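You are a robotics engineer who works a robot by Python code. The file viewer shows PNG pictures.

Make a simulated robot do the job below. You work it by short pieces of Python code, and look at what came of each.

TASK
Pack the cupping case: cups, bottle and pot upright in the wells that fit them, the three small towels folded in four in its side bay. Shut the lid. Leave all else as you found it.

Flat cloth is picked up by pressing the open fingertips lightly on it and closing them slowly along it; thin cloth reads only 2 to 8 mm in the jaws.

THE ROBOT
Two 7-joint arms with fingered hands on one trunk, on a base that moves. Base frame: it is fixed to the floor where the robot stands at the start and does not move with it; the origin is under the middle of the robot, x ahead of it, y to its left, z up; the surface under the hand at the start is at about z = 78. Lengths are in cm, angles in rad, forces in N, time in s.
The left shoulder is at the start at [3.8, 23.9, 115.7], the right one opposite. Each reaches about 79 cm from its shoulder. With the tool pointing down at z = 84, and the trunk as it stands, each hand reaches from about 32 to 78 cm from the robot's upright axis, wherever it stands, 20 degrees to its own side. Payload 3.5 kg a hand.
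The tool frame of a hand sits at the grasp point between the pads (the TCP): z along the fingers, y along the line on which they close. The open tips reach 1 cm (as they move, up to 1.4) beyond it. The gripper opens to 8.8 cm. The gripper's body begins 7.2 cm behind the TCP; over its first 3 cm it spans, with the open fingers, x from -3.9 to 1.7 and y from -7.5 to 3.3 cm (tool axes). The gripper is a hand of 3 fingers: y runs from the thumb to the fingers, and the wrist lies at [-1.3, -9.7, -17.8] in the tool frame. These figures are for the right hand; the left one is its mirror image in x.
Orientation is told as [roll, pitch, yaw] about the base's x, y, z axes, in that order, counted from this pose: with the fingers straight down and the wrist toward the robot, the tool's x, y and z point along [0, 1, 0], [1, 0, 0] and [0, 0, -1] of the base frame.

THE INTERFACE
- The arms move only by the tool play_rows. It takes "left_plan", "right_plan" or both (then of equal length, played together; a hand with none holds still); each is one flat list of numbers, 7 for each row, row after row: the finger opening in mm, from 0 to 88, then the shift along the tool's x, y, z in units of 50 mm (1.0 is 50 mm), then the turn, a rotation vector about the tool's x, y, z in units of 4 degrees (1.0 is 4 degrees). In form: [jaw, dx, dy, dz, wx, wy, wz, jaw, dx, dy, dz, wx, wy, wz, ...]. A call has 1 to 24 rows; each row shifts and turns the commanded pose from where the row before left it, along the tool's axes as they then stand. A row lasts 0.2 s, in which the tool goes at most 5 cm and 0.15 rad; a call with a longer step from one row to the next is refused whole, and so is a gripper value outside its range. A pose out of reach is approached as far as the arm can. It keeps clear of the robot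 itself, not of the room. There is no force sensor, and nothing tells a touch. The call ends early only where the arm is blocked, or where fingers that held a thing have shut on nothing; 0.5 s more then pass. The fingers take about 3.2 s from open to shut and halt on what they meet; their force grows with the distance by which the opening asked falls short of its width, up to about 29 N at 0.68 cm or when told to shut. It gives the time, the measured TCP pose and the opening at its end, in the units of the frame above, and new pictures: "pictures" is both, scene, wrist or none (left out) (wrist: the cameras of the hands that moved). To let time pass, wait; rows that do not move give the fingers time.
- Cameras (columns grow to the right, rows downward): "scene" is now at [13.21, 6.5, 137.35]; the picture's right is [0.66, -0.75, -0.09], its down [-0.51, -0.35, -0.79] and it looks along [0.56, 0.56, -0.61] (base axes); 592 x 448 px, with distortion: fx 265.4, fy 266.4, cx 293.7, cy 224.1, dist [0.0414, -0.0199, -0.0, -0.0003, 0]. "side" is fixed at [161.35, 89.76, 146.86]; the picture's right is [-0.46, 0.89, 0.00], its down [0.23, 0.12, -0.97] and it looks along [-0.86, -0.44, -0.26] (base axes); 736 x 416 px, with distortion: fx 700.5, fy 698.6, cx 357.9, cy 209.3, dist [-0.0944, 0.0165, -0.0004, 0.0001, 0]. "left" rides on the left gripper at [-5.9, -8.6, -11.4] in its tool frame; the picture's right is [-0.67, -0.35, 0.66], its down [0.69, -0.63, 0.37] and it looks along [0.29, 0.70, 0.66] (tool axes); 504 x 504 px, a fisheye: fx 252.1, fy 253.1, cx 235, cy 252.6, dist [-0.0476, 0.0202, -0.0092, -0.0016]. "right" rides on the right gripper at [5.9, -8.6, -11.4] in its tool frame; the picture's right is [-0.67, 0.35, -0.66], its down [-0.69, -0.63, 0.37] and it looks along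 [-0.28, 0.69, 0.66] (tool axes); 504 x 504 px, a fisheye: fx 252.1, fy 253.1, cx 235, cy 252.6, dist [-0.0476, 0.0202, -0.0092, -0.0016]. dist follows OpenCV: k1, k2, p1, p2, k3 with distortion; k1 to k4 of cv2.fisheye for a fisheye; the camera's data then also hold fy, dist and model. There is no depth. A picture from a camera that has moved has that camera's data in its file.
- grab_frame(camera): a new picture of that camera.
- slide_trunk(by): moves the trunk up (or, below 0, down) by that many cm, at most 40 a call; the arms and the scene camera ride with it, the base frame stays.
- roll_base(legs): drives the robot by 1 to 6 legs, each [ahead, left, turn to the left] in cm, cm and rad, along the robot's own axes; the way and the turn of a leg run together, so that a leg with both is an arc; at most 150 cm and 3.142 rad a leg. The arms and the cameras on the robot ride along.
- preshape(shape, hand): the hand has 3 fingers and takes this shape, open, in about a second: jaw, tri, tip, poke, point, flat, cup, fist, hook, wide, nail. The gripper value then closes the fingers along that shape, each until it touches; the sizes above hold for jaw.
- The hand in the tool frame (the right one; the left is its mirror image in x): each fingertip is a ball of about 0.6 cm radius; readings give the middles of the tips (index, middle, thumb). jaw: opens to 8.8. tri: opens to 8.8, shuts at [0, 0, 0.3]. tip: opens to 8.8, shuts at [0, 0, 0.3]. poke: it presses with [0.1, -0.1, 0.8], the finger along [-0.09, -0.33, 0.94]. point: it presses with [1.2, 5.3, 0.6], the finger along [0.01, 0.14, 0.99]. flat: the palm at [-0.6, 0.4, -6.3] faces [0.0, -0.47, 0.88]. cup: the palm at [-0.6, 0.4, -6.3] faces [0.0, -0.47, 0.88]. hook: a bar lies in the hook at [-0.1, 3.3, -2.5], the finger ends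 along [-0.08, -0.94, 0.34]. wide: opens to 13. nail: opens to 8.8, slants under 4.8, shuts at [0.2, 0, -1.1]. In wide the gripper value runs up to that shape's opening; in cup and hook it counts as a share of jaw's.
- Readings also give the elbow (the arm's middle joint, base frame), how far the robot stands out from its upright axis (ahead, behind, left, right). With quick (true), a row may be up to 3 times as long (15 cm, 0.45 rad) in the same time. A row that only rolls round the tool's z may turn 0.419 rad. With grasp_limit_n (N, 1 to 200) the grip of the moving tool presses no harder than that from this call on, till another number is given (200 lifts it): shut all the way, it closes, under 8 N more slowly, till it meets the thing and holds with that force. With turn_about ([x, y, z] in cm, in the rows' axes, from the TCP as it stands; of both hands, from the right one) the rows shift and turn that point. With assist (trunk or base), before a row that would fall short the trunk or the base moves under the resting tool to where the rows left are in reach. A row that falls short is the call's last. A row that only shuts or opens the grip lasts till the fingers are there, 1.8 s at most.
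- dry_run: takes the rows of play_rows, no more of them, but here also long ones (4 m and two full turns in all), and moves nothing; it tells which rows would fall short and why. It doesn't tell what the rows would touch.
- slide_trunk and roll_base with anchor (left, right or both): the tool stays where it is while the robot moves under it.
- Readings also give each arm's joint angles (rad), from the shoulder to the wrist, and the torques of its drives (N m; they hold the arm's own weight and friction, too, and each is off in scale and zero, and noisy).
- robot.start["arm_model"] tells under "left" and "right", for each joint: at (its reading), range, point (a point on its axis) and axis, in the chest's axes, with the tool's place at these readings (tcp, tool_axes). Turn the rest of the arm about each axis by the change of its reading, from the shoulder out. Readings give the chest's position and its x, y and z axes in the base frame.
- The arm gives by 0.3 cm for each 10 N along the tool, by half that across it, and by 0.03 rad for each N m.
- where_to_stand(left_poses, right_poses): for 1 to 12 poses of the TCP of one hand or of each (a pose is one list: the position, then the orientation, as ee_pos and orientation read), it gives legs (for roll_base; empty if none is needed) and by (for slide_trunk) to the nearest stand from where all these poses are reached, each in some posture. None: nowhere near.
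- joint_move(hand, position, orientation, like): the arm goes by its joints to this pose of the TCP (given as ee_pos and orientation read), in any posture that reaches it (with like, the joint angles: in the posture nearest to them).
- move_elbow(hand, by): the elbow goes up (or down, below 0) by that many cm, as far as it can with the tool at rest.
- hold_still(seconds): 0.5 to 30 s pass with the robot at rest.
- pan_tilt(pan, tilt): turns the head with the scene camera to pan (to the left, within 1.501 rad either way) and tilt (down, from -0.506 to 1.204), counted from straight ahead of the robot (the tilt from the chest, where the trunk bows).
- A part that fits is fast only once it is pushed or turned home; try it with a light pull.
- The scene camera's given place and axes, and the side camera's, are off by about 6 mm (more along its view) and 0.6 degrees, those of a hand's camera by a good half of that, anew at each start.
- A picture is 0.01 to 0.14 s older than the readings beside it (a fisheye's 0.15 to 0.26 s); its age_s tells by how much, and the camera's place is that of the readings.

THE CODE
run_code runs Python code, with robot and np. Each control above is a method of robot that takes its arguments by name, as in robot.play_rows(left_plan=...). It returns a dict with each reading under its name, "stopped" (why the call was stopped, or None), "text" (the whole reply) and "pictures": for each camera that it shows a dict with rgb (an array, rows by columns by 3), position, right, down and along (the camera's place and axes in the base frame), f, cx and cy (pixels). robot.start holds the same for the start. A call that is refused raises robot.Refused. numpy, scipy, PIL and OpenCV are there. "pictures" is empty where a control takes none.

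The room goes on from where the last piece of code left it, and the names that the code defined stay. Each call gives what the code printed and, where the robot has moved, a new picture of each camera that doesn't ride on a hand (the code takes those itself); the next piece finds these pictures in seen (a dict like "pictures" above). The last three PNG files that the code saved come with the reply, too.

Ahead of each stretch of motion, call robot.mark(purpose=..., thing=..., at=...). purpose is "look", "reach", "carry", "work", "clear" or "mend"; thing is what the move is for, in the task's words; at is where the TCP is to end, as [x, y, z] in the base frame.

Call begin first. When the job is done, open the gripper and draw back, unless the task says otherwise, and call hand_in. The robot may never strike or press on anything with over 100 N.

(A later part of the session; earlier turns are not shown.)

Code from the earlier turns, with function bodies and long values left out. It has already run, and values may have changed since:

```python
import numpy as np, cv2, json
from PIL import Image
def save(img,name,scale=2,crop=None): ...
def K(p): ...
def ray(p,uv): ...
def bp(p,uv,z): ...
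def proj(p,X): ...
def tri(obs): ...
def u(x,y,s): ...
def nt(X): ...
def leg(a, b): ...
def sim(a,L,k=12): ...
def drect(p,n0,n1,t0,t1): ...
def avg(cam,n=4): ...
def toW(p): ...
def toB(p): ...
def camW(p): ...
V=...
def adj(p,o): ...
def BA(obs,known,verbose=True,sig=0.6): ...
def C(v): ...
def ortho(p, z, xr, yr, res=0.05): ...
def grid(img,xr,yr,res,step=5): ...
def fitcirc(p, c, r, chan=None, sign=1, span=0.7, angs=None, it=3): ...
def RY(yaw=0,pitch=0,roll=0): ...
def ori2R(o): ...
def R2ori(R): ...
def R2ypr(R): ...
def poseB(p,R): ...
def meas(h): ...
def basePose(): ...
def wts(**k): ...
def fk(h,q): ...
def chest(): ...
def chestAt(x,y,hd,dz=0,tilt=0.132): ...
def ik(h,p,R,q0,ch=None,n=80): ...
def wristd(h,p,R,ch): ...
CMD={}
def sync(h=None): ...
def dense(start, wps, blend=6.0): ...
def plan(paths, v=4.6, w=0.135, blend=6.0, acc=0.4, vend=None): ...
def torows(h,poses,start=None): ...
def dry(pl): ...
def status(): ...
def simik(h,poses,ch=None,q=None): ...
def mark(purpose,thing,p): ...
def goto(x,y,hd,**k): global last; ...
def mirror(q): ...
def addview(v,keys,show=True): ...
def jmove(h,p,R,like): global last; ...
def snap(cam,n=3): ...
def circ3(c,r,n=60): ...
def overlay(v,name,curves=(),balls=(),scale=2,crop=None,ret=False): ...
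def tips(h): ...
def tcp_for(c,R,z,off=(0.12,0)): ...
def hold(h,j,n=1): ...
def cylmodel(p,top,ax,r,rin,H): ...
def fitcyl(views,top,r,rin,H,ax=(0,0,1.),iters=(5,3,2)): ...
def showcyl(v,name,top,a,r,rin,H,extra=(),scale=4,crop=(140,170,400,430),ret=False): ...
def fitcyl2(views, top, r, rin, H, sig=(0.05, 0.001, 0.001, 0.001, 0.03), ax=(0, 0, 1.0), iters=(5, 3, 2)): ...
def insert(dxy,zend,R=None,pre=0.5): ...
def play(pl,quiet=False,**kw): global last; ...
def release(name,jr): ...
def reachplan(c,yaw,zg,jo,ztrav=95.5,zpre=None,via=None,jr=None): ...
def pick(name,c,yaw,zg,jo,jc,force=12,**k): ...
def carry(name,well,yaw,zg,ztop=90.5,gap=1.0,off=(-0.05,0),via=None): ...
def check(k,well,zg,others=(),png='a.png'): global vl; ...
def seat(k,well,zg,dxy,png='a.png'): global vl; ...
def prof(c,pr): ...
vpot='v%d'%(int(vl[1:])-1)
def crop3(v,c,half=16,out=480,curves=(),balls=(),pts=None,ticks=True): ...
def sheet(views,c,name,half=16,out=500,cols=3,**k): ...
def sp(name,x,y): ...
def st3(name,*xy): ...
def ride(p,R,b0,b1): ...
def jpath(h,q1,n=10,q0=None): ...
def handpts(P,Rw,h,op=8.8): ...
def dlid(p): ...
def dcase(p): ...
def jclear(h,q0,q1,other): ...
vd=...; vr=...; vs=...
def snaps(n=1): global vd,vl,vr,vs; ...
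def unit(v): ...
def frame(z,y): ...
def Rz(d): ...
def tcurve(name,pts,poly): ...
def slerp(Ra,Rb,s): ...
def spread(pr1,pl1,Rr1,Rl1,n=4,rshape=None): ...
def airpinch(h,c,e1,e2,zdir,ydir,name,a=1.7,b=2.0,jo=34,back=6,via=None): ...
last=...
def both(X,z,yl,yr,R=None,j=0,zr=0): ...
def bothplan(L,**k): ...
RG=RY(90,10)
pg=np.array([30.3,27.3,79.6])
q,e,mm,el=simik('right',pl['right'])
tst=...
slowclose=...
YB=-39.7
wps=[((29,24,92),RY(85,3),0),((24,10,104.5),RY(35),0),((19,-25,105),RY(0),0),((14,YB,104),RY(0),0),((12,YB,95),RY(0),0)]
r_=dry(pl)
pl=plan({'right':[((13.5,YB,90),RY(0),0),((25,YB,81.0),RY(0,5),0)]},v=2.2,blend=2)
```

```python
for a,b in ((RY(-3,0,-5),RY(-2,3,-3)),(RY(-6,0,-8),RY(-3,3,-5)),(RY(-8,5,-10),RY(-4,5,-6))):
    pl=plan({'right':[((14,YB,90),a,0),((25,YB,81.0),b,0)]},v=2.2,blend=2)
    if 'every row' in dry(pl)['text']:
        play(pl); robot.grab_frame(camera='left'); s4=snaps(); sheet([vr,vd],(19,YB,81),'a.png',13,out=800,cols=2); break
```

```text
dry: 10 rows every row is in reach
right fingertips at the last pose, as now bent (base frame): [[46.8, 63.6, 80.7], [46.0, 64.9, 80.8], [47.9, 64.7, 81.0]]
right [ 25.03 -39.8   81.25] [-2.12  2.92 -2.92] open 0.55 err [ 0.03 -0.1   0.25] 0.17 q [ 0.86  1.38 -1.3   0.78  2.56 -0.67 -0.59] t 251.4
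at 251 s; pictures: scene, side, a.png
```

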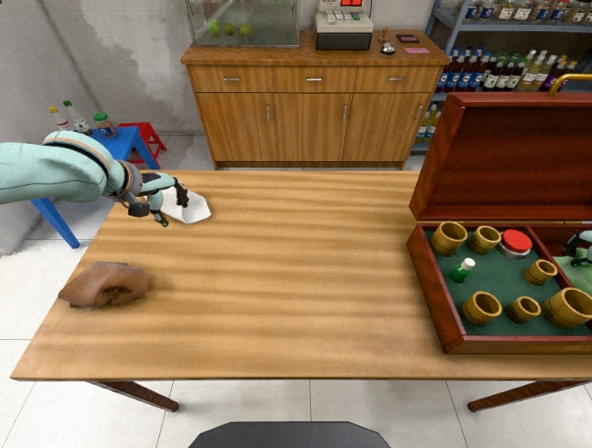

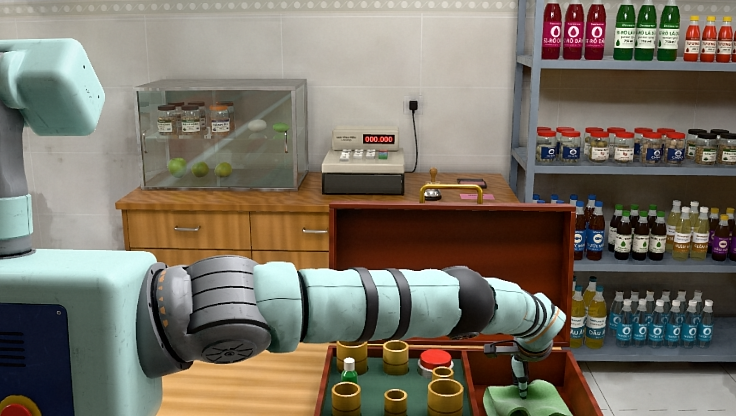

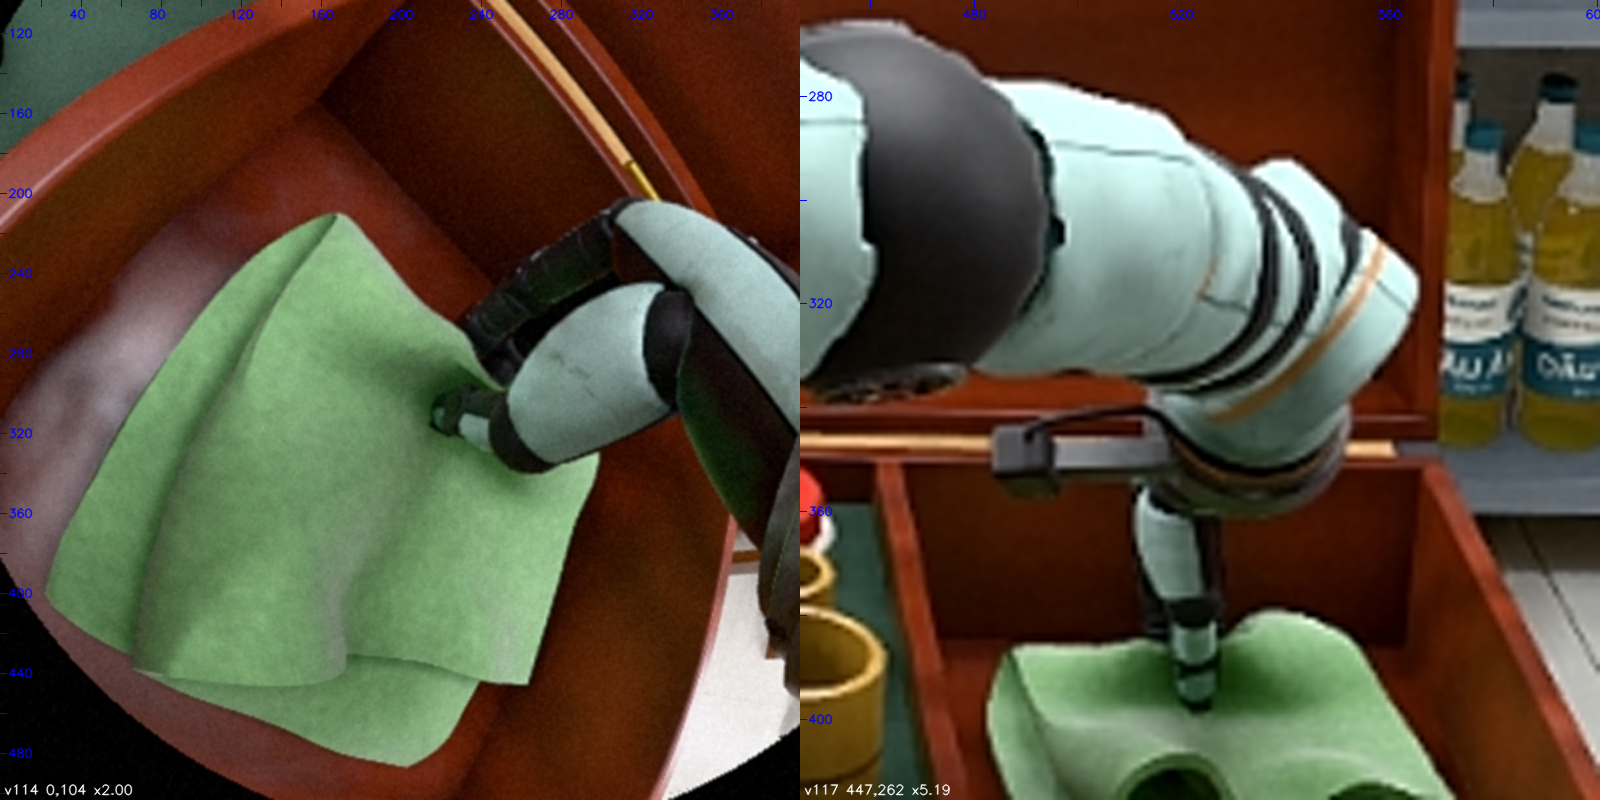

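```python
p0,Rc=CMD['right']
mark('clear','green towel',[22,YB,92])
pl=plan({'right':[(p0+[0,0,0.3],Rc,28),(p0+[-0.5,0,4],Rc,34),((21,YB,91),RY(-10,0,-6),34)]},v=[4.7,3,4],blend=[0,2,2])
if 'every row' in dry(pl)['text']:
    play(pl); robot.grab_frame(camera='left'); s4=snaps(); sheet([vr,vd],(19,YB,81),'a.png',13,out=800,cols=2)
    xr,yr=(3,35),(-53,-27); Image.fromarray(grid(ortho(C(vr),80,xr,yr,0.04),xr,yr,0.04)).save('b.png')
```

```text
dry: 11 rows every row is in reach
right fingertips at the last pose, as now bent (base frame): [[50.3, 65.3, 90.7], [49.8, 66.7, 90.9], [51.6, 66.4, 91.0]]
right [ 21.13 -39.74  91.03] [-9.69 -0.29 -5.79] open 3.51 err [ 0.13 -0.04  0.03] 0.48 q [ 0.92  1.78 -1.35  1.32  2.12 -0.5  -0.05] t 254.4
at 254 s; pictures: scene, side, a.png, b.png
```

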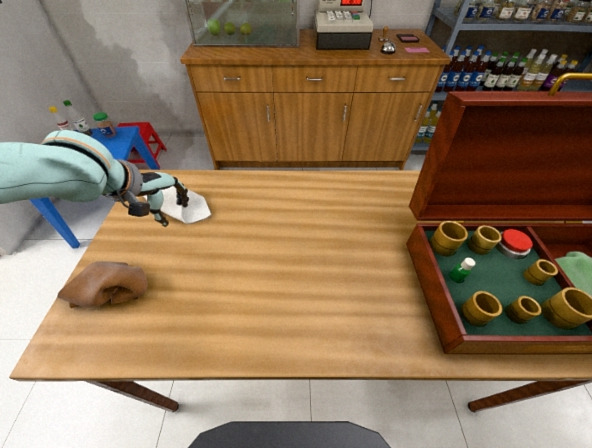

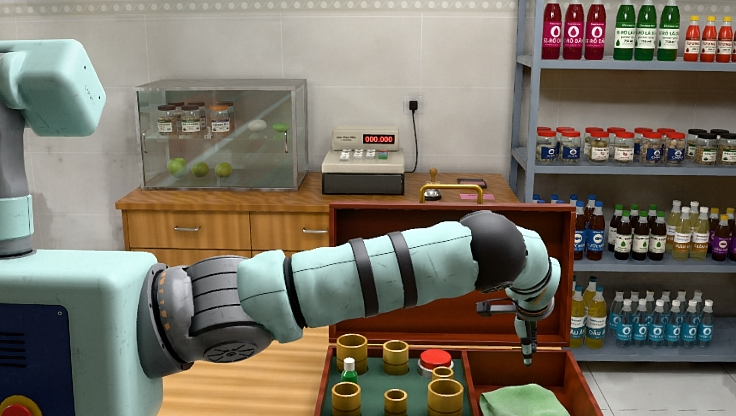

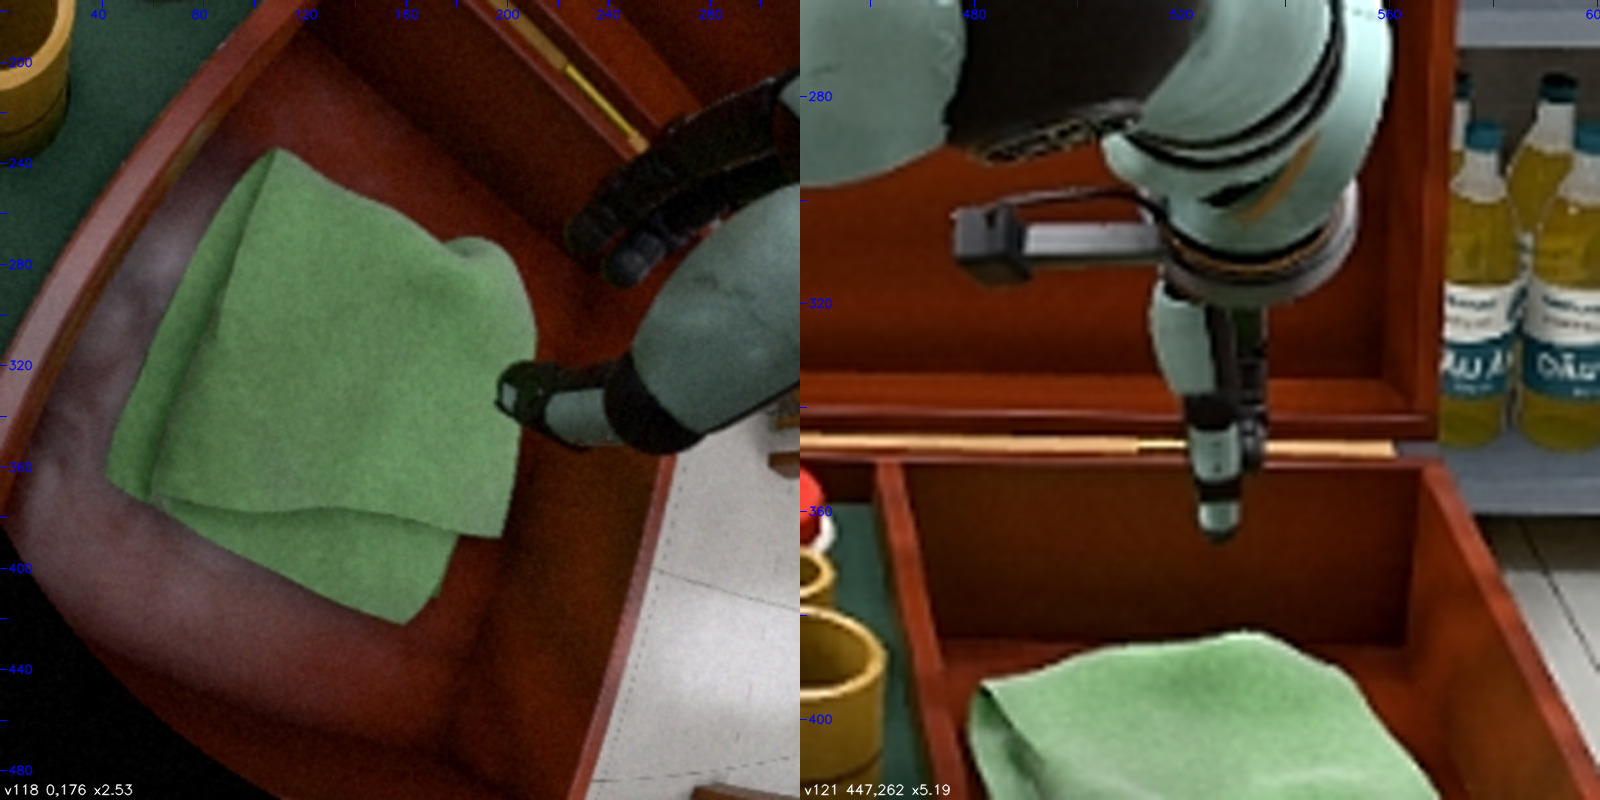

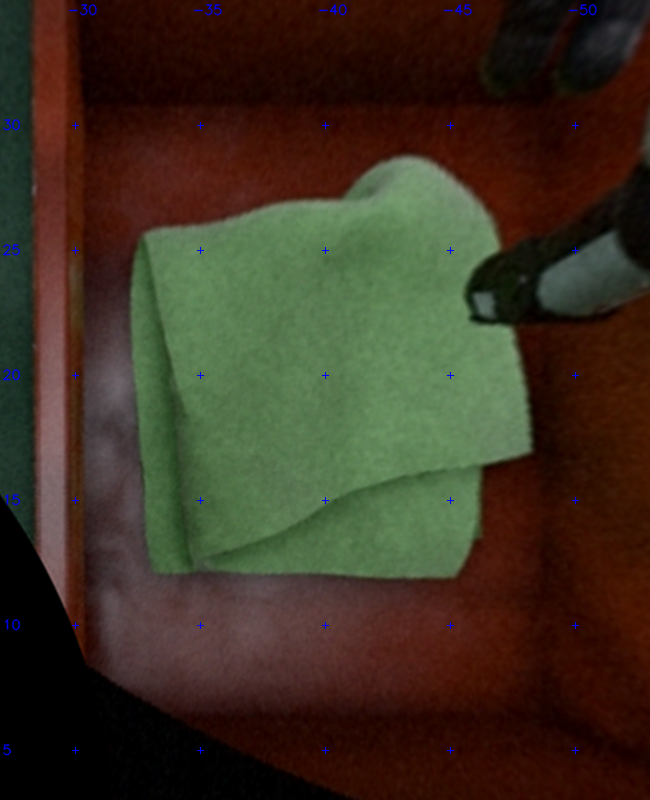

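```python
Rs=RY(-12,0,0)
pl=plan({'right':[((22.3,-44.2,84),Rs,30),((22.0,-44.0,81.1),Rs,30),((18.6,-42.4,81.1),Rs,30),((18.3,-42.2,84),Rs,30),((20,-40,91),RY(-12,0,-6),30)]},v=[4,1.6,1.3,2.5,4],blend=[1.5,0.3,0.3,1.5,1])
if 'every row' in dry(pl)['text']:
    mark('work','green towel',[18.6,-42.4,81.1])
    play(pl); robot.grab_frame(camera='left'); s4=snaps(); sheet([vr,vd],(19,YB,81),'a.png',13,out=800,cols=2)
    xr,yr=(3,35),(-53,-27); Image.fromarray(grid(ortho(C(vr),80.3,xr,yr,0.04),xr,yr,0.04)).save('b.png')
```

```text
dry: 12 rows every row is in reach
right fingertips at the last pose, as now bent (base frame): [[49.8, 65.6, 90.7], [49.4, 66.9, 90.9], [54.2, 67.0, 90.9]]
right [ 20.16 -40.09  91.11] [-11.92   0.    -6.19] open 3.0 err [ 0.16 -0.09  0.11] 0.2 q [ 0.73  1.8  -1.14  1.35  2.01 -0.52  0.08] t 257.1
at 257 s; pictures: scene, side, a.png, b.png
```

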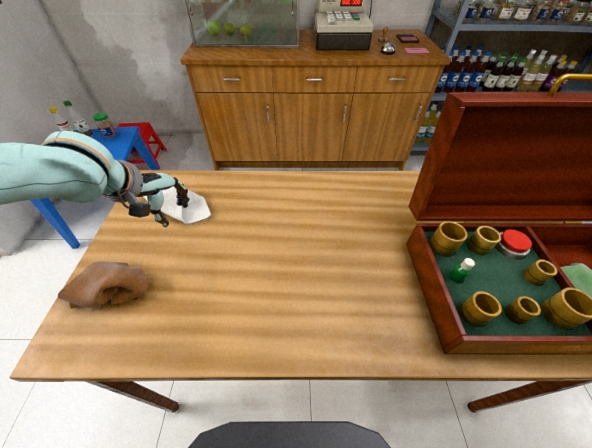

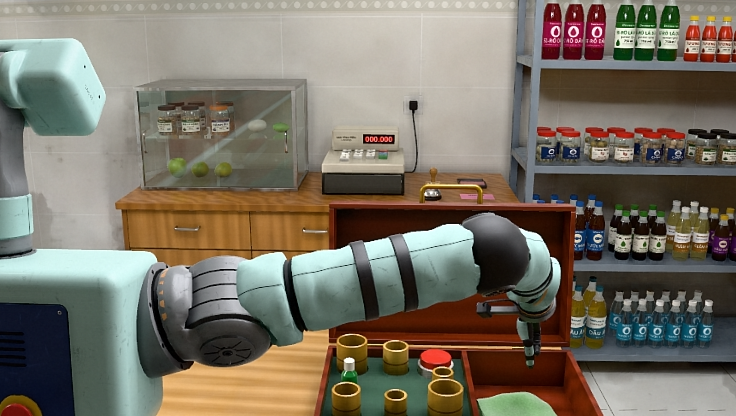

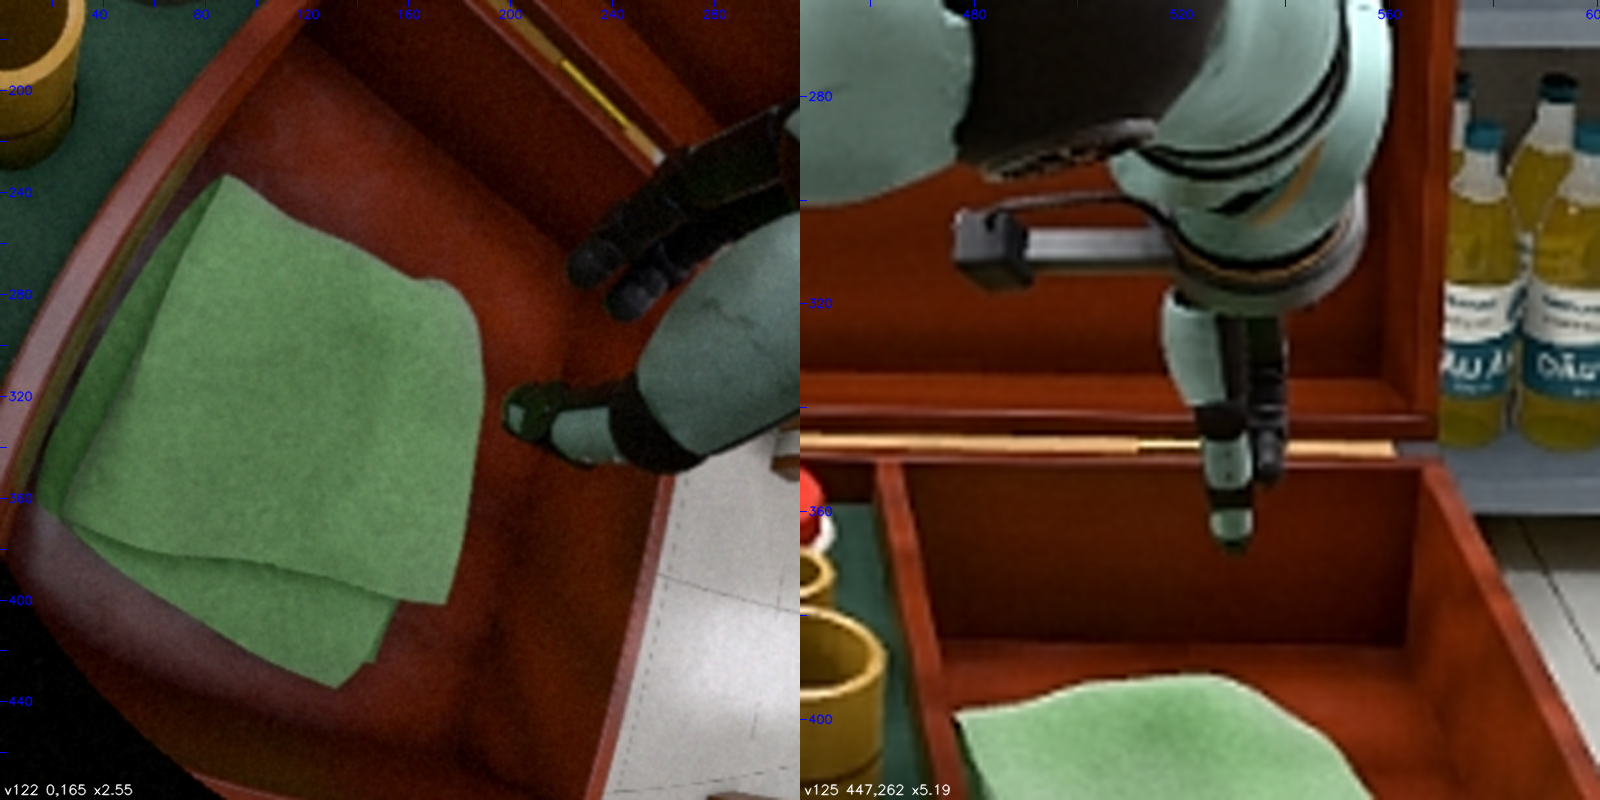

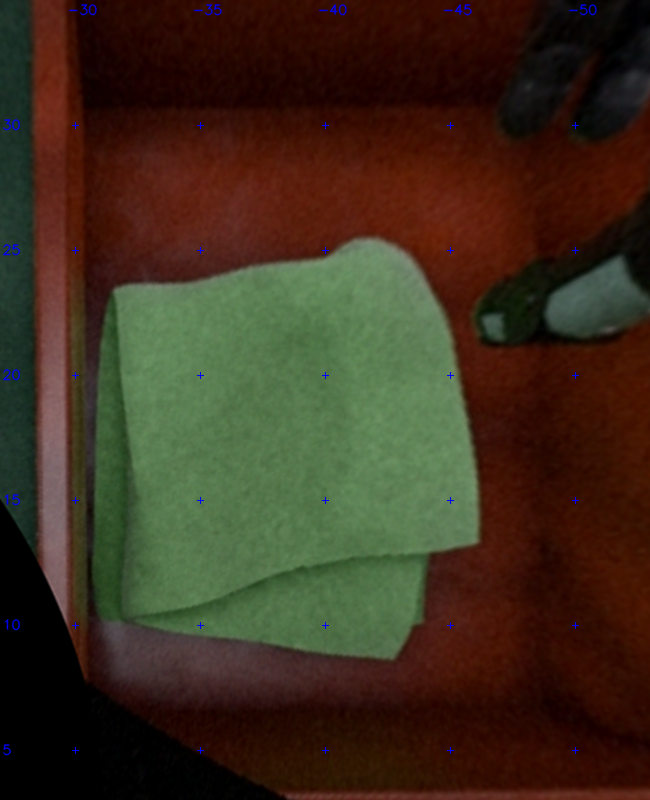

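```python
print('ctr corner',end=' '); st3('a.png',(225,176),(953,714))
tcurve('a.png',[(1090,686),(1150,679),(1200,676),(1250,690),(1300,725),(1340,765)],[(225,176),(300,225),(350,245),(410,280),(445,280),(475,315),(485,400),(470,500),(447,603)])
for z in (80.5,81,81.5,82,82.5): print(z,bp(*sp('a.png',1200,676),z),bp(*sp('a.png',445,280),z),bp(*sp('a.png',447,603),z))
```

```text
ctr corner [ 23.25 -31.6   80.59] [0.03, 0.03]
(1090, 686) [ 23.48 -36.34  81.67] [0.01, 0.01] [341. 242.]
(1150, 679) [ 23.67 -38.41  81.88] [0.01, 0.01] [390. 269.]
(1200, 676) [ 24.53 -40.31  81.54] [0.01, 0.01] [434. 280.]
(1250, 690) [ 24.96 -42.19  80.78] [0.01, 0.01] [463. 301.]
(1300, 725) [ 24.83 -44.02  79.49] [0.0, 0.0] [477. 331.]
(1340, 765) [ 24.27 -45.43  78.25] [0.0, 0.0] [480. 362.]
80.5 [ 26.36 -40.69  80.5 ] [ 25.42 -41.22  80.5 ] [ 13.36 -46.09  80.5 ]
81 [ 25.49 -40.51  81.  ] [ 25.13 -40.99  81.  ] [ 13.36 -45.74  81.  ]
81.5 [ 24.61 -40.33  81.5 ] [ 24.85 -40.76  81.5 ] [ 13.36 -45.4   81.5 ]
82 [ 23.74 -40.16  82.  ] [ 24.56 -40.53  82.  ] [ 13.36 -45.06  82.  ]
82.5 [ 22.87 -39.98  82.5 ] [ 24.28 -40.31  82.5 ] [ 13.36 -44.71  82.5 ]
at 257 s; pictures: none, as the robot has not moved
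```

```python
Rs=RY(-12,0,0)
pl=plan({'right':[((24.6,-41.6,84.5),Rs,14),((24.0,-41.5,82.0),Rs,14),((19.6,-40.6,81.7),Rs,14),((19.4,-40.4,84.5),Rs,14),((20,-39,92),RY(-12,0,-6),30)]},v=[4,1.6,1.2,2.5,4],blend=[1.5,0.3,0.3,1.5,1])
if 'every row' in dry(pl)['text']:
    mark('work','green towel',[19.6,-40.6,81.7])
    play(pl); robot.grab_frame(camera='left'); s4=snaps(); sheet([vr,vd],(19,YB,81),'a.png',13,out=800,cols=2)
    xr,yr=(3,35),(-53,-27); Image.fromarray(grid(ortho(C(vr),80.3,xr,yr,0.04),xr,yr,0.04)).save('b.png')
```

```text
dry: 15 rows every row is in reach
right fingertips at the last pose, as now bent (base frame): [[50.4, 64.7, 91.7], [50.0, 66.0, 91.9], [54.4, 66.0, 91.8]]
right [ 20.11 -39.11  92.02] [-11.98   0.17  -6.19] open 2.89 err [ 0.11 -0.11  0.02] 0.26 q [ 0.71  1.83 -1.1   1.41  1.96 -0.54  0.16] t 260.7
at 261 s; pictures: scene, side, a.png, b.png
```

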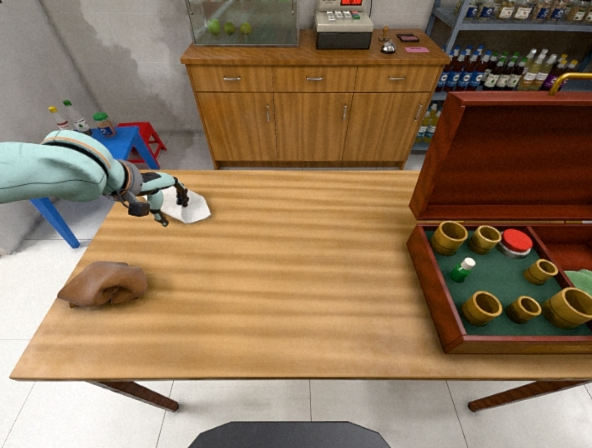

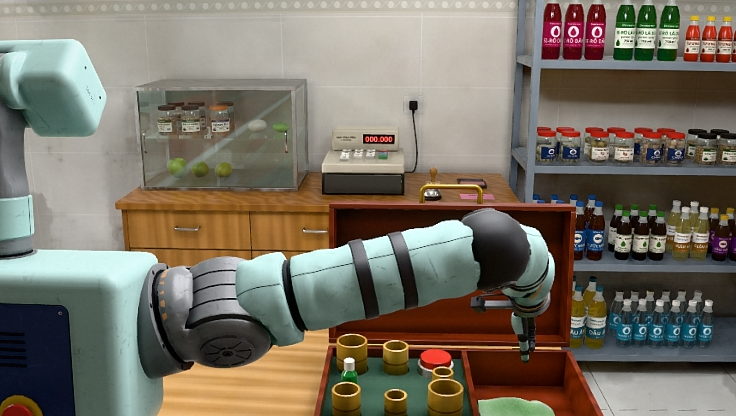

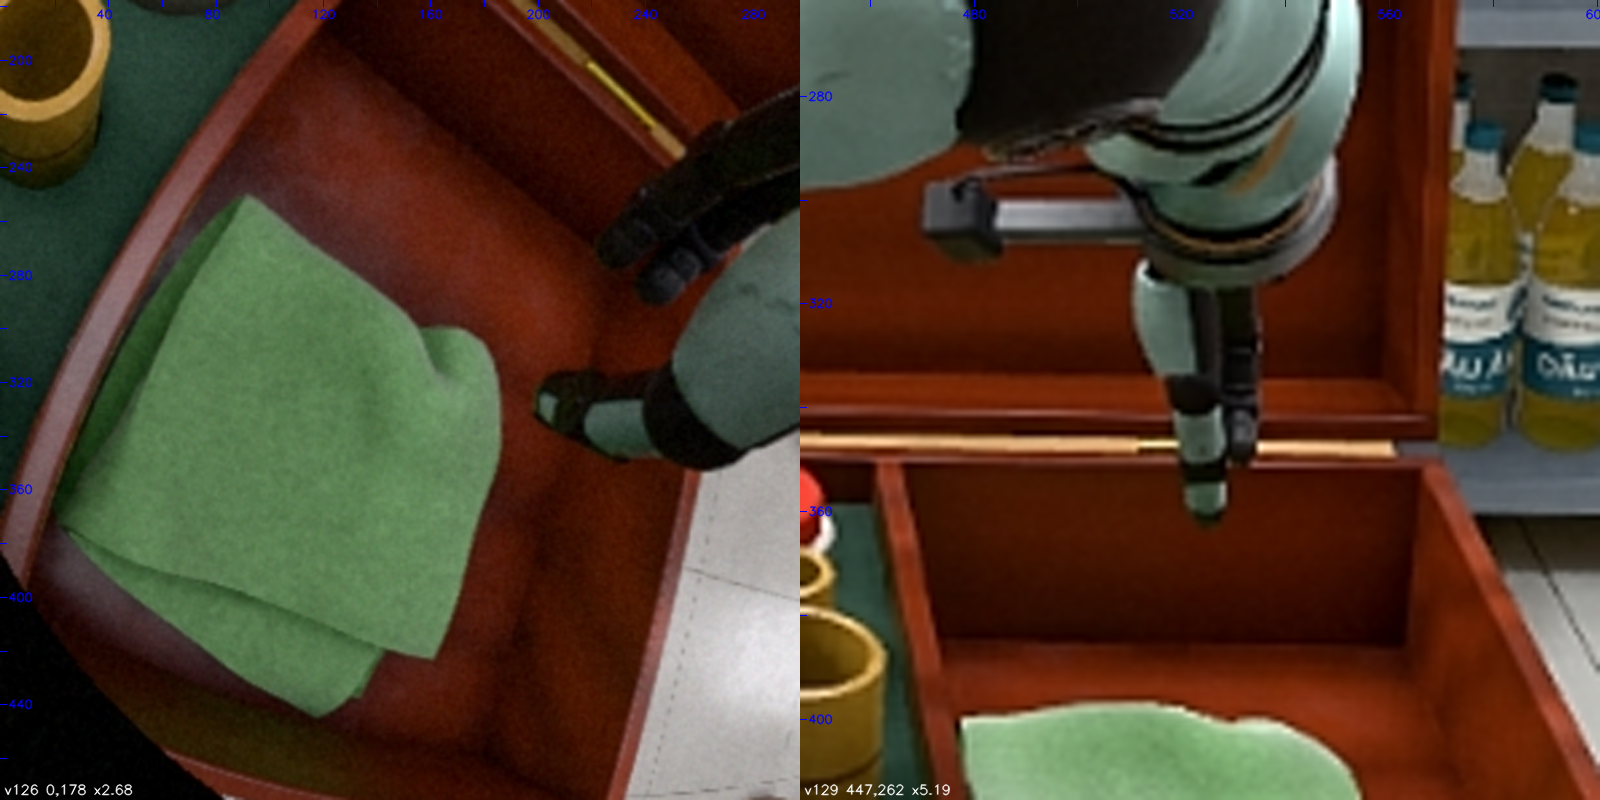

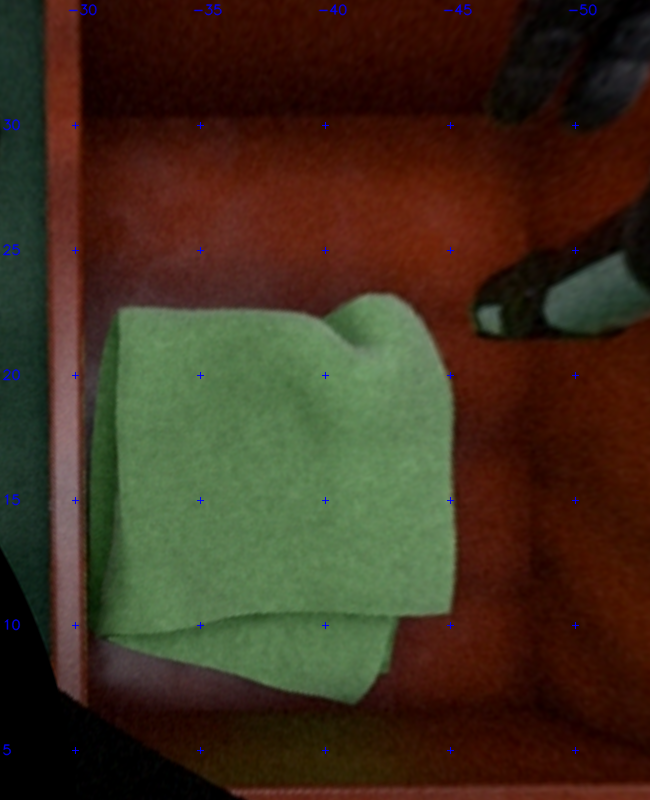

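```python
vl=snap('left',2); vs=snap('scene',2); save(V[vl]['rgb'],'c.png',2)
sheet([vl,vs,'pF',vpot,'v78','v86'],(43,57,79),'a.png',13,out=560,cols=3)
sheet([vs,'v62','v70',vpot,'v63','pF'],(18,67,80),'b.png',11,out=560,cols=3)
```

```text
at 261 s; pictures: c.png, a.png, b.png
```

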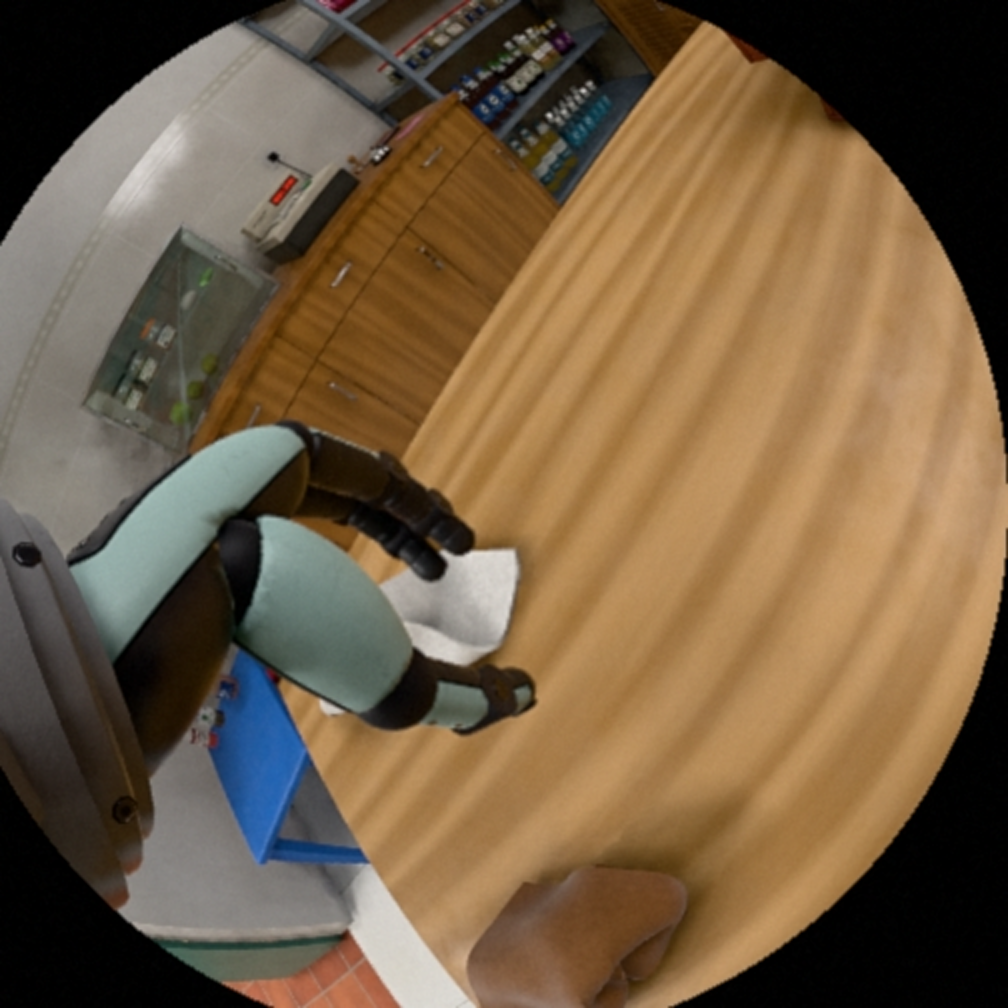

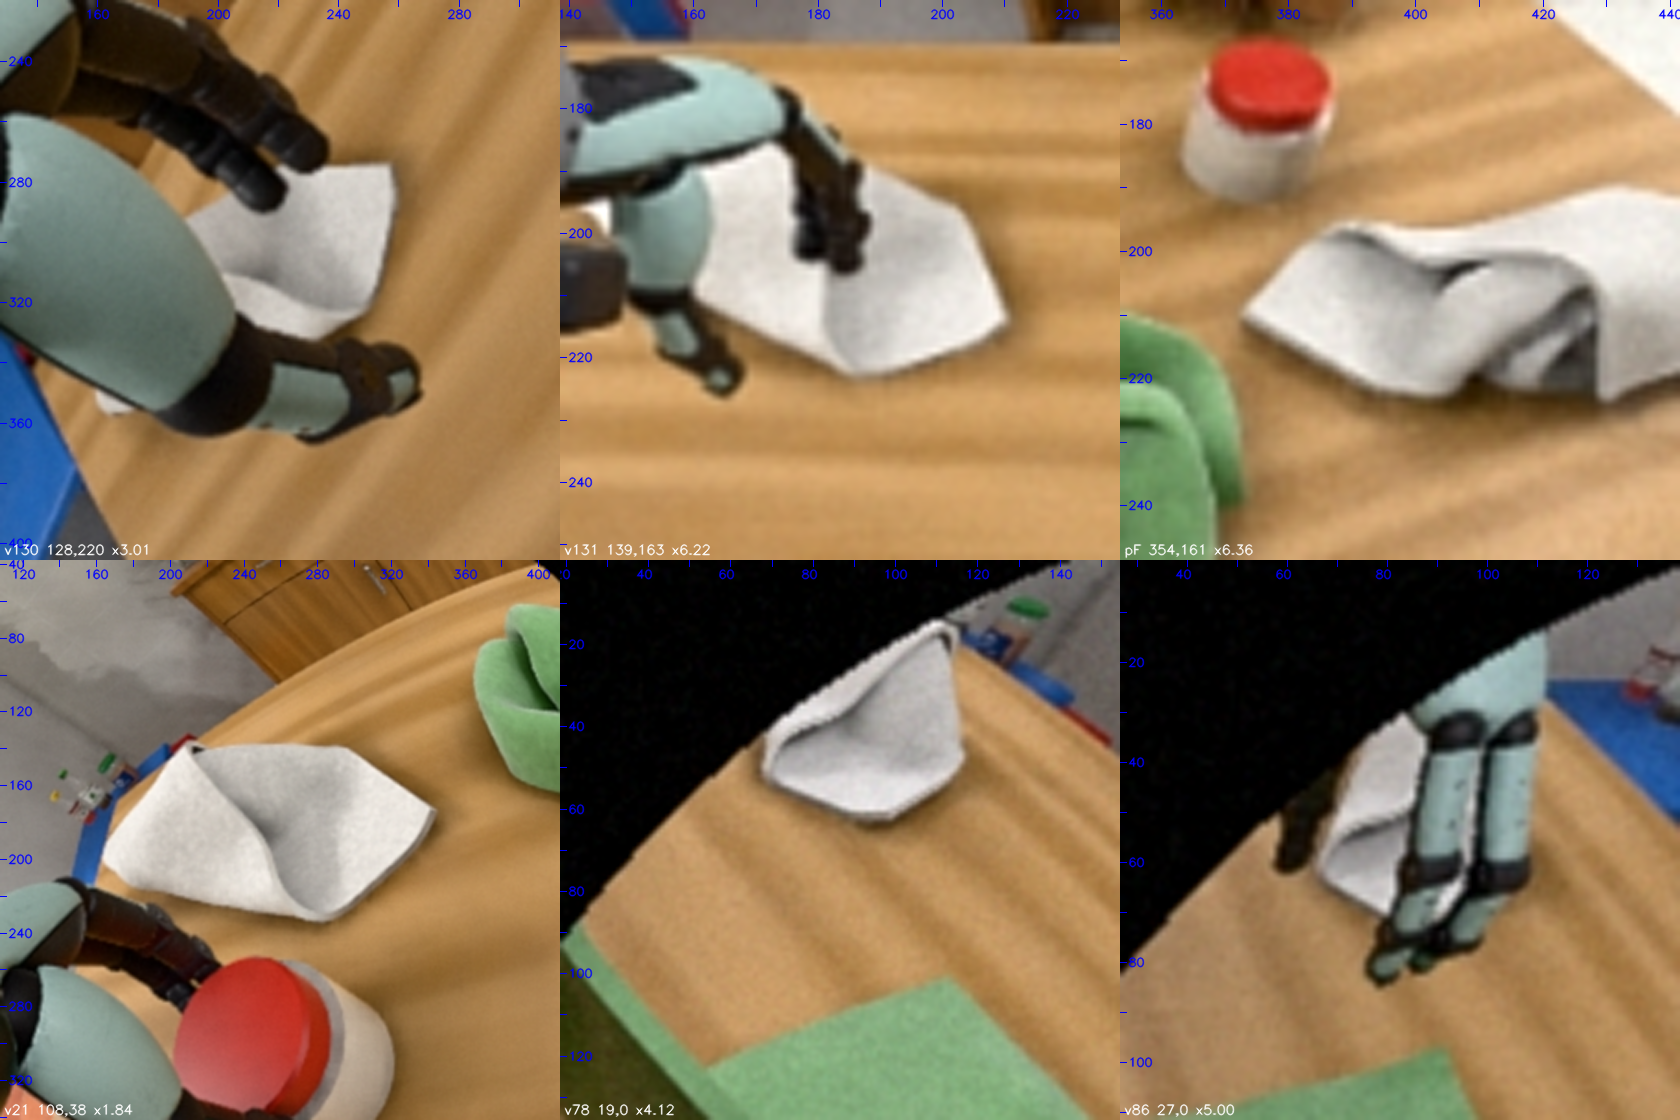

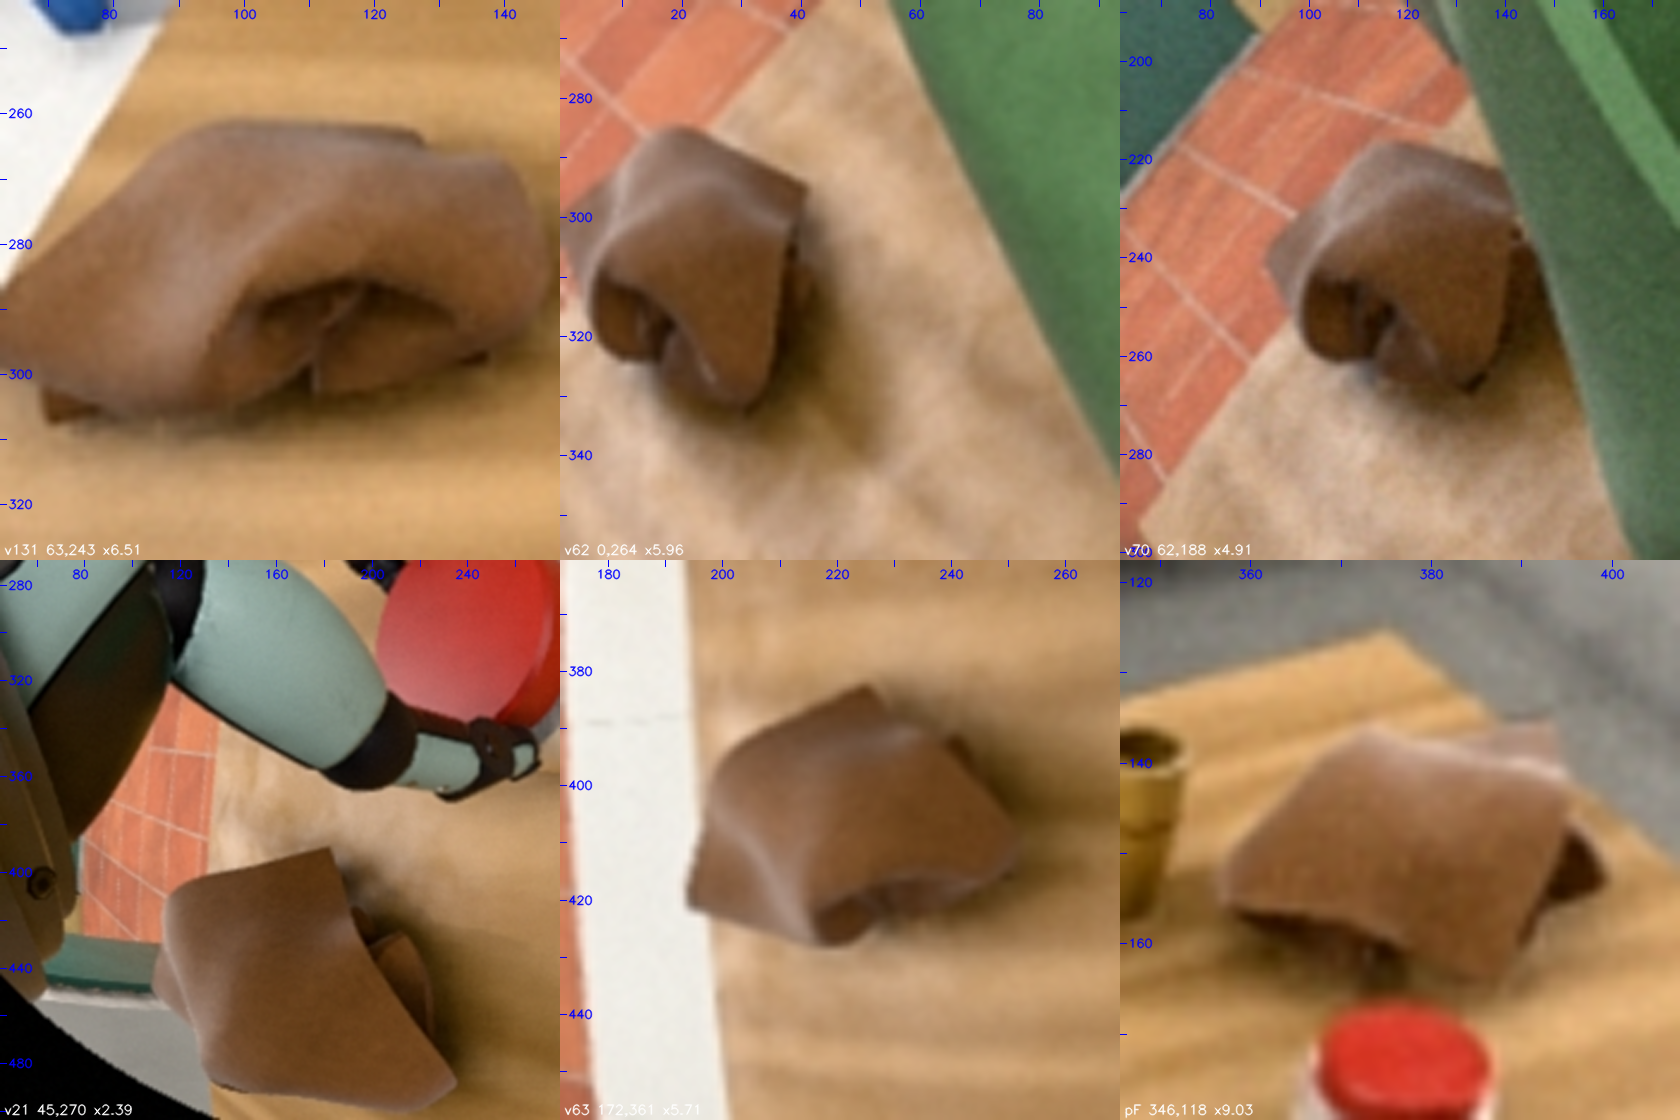

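```python
print('corner',end=' '); wA=st3('a.png',(390,163),(1008,321),(436,812),(886,821),(1241,319))
print('near v',end=' '); wN=st3('a.png',(364,312),(857,374),(322,920),(768,775))
print('far v',end=' '); wF=st3('a.png',(963,210),(347,748),(963,757),(1400,393))
print('brown',end=' '); st3('b.png',(330,849),(806,186),(868,684))
print('brown2',end=' '); st3('b.png',(456,1082),(750,405),(1018,860))
print('brown3',end=' '); st3('b.png',(180,885),(680,126),(725,750))
print('brown4',end=' '); st3('b.png',(47,420),(690,908))
print('brown5',end=' '); st3('b.png',(490,360),(1478,390))
```

```text
corner [41.21 49.13 78.55] [0.26, 0.15, 0.12, 0.19, 0.04]
near v [38.2  55.43 78.27] [0.02, 0.1, 0.14, 0.07]
far v [47.93 52.71 78.97] [0.18, 0.28, 0.22, 0.08]
brown [25.03 66.21 78.72] [0.21, 0.24, 0.06]
brown2 [16.72 59.63 78.51] [0.3, 0.44, 0.17]
brown3 [22.47 70.72 82.9 ] [0.1, 0.05, 0.06]
brown4 [14.43 74.45 80.28] [1.8, 1.8]
brown5 [16.31 60.39 78.02] [0.02, 0.02]
at 261 s; pictures: none, as the robot has not moved
```

```python
R=RY(25,-7); pg=np.array([41.5,51.55,79.05])
pl=plan({'left':[((34,51,91),RY(5,-3),42),(pg+[-0.3,0,4.5],R,40),(pg,R,40)],'right':[((20,-30,100),RY(-5),35),((24,6,100),RY(10,0,35),45),((24.5,10,99),RY(15,0,45),45)]},v=[4.6,4.6,1.8],blend=[6,2.5,2],w=0.148)
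if 'every row' in dry(pl)['text']:
    mark('reach','white towel',pg); play(pl); print(last['left_fingertips'])
    slowclose('left',40); print(last['left_fingertips'],toW(last['right_elbow']))
    robot.grab_frame(camera='left'); s4=snaps(); sheet([vl,vs],pg,'a.png',7,out=700,cols=2)
```

```text
dry: 16 rows every row is in reach
left fingertips at the last pose, as now bent (base frame): [[66.9, -27.6, 78.9], [67.9, -28.6, 78.9], [71.0, -23.7, 78.3]]
right fingertips at the last pose, as now bent (base frame): [[66.7, 17.1, 99.1], [66.0, 17.9, 98.1], [69.7, 20.2, 98.8]]
left [41.41 51.21 79.21] [24.92 -6.88  0.4 ] open 3.94 err [-0.09 -0.34  0.16] 0.42 q [ 1.36  0.73 -1.64  1.14  0.98 -1.06  1.94] t 264.5
right [24.51  9.94 99.  ] [14.89  0.   44.98] open 4.37 err [ 0.01 -0.06  0.  ] 0.11 q [ 0.97  1.35 -0.9   1.95  1.95 -0.64  0.8 ] t 264.5
[[-0.52, 2.58, 0.32], [0.88, 2.73, 0.42], [0.09, -2.74, 0.28]]
left [41.45 51.21 79.02] [24.81 -6.99  0.4 ] open 0.66 err [-0.05 -0.34 -0.03] 0.42 q [ 1.36  0.73 -1.64  1.15  0.97 -1.06  1.95] t 268.1
[[-0.43, 0.97, 0.29], [1.04, 0.81, 0.24], [-0.13, -0.45, -0.05]] [ -3.36 -24.19 113.5 ]
at 268 s; pictures: scene, side, a.png
```

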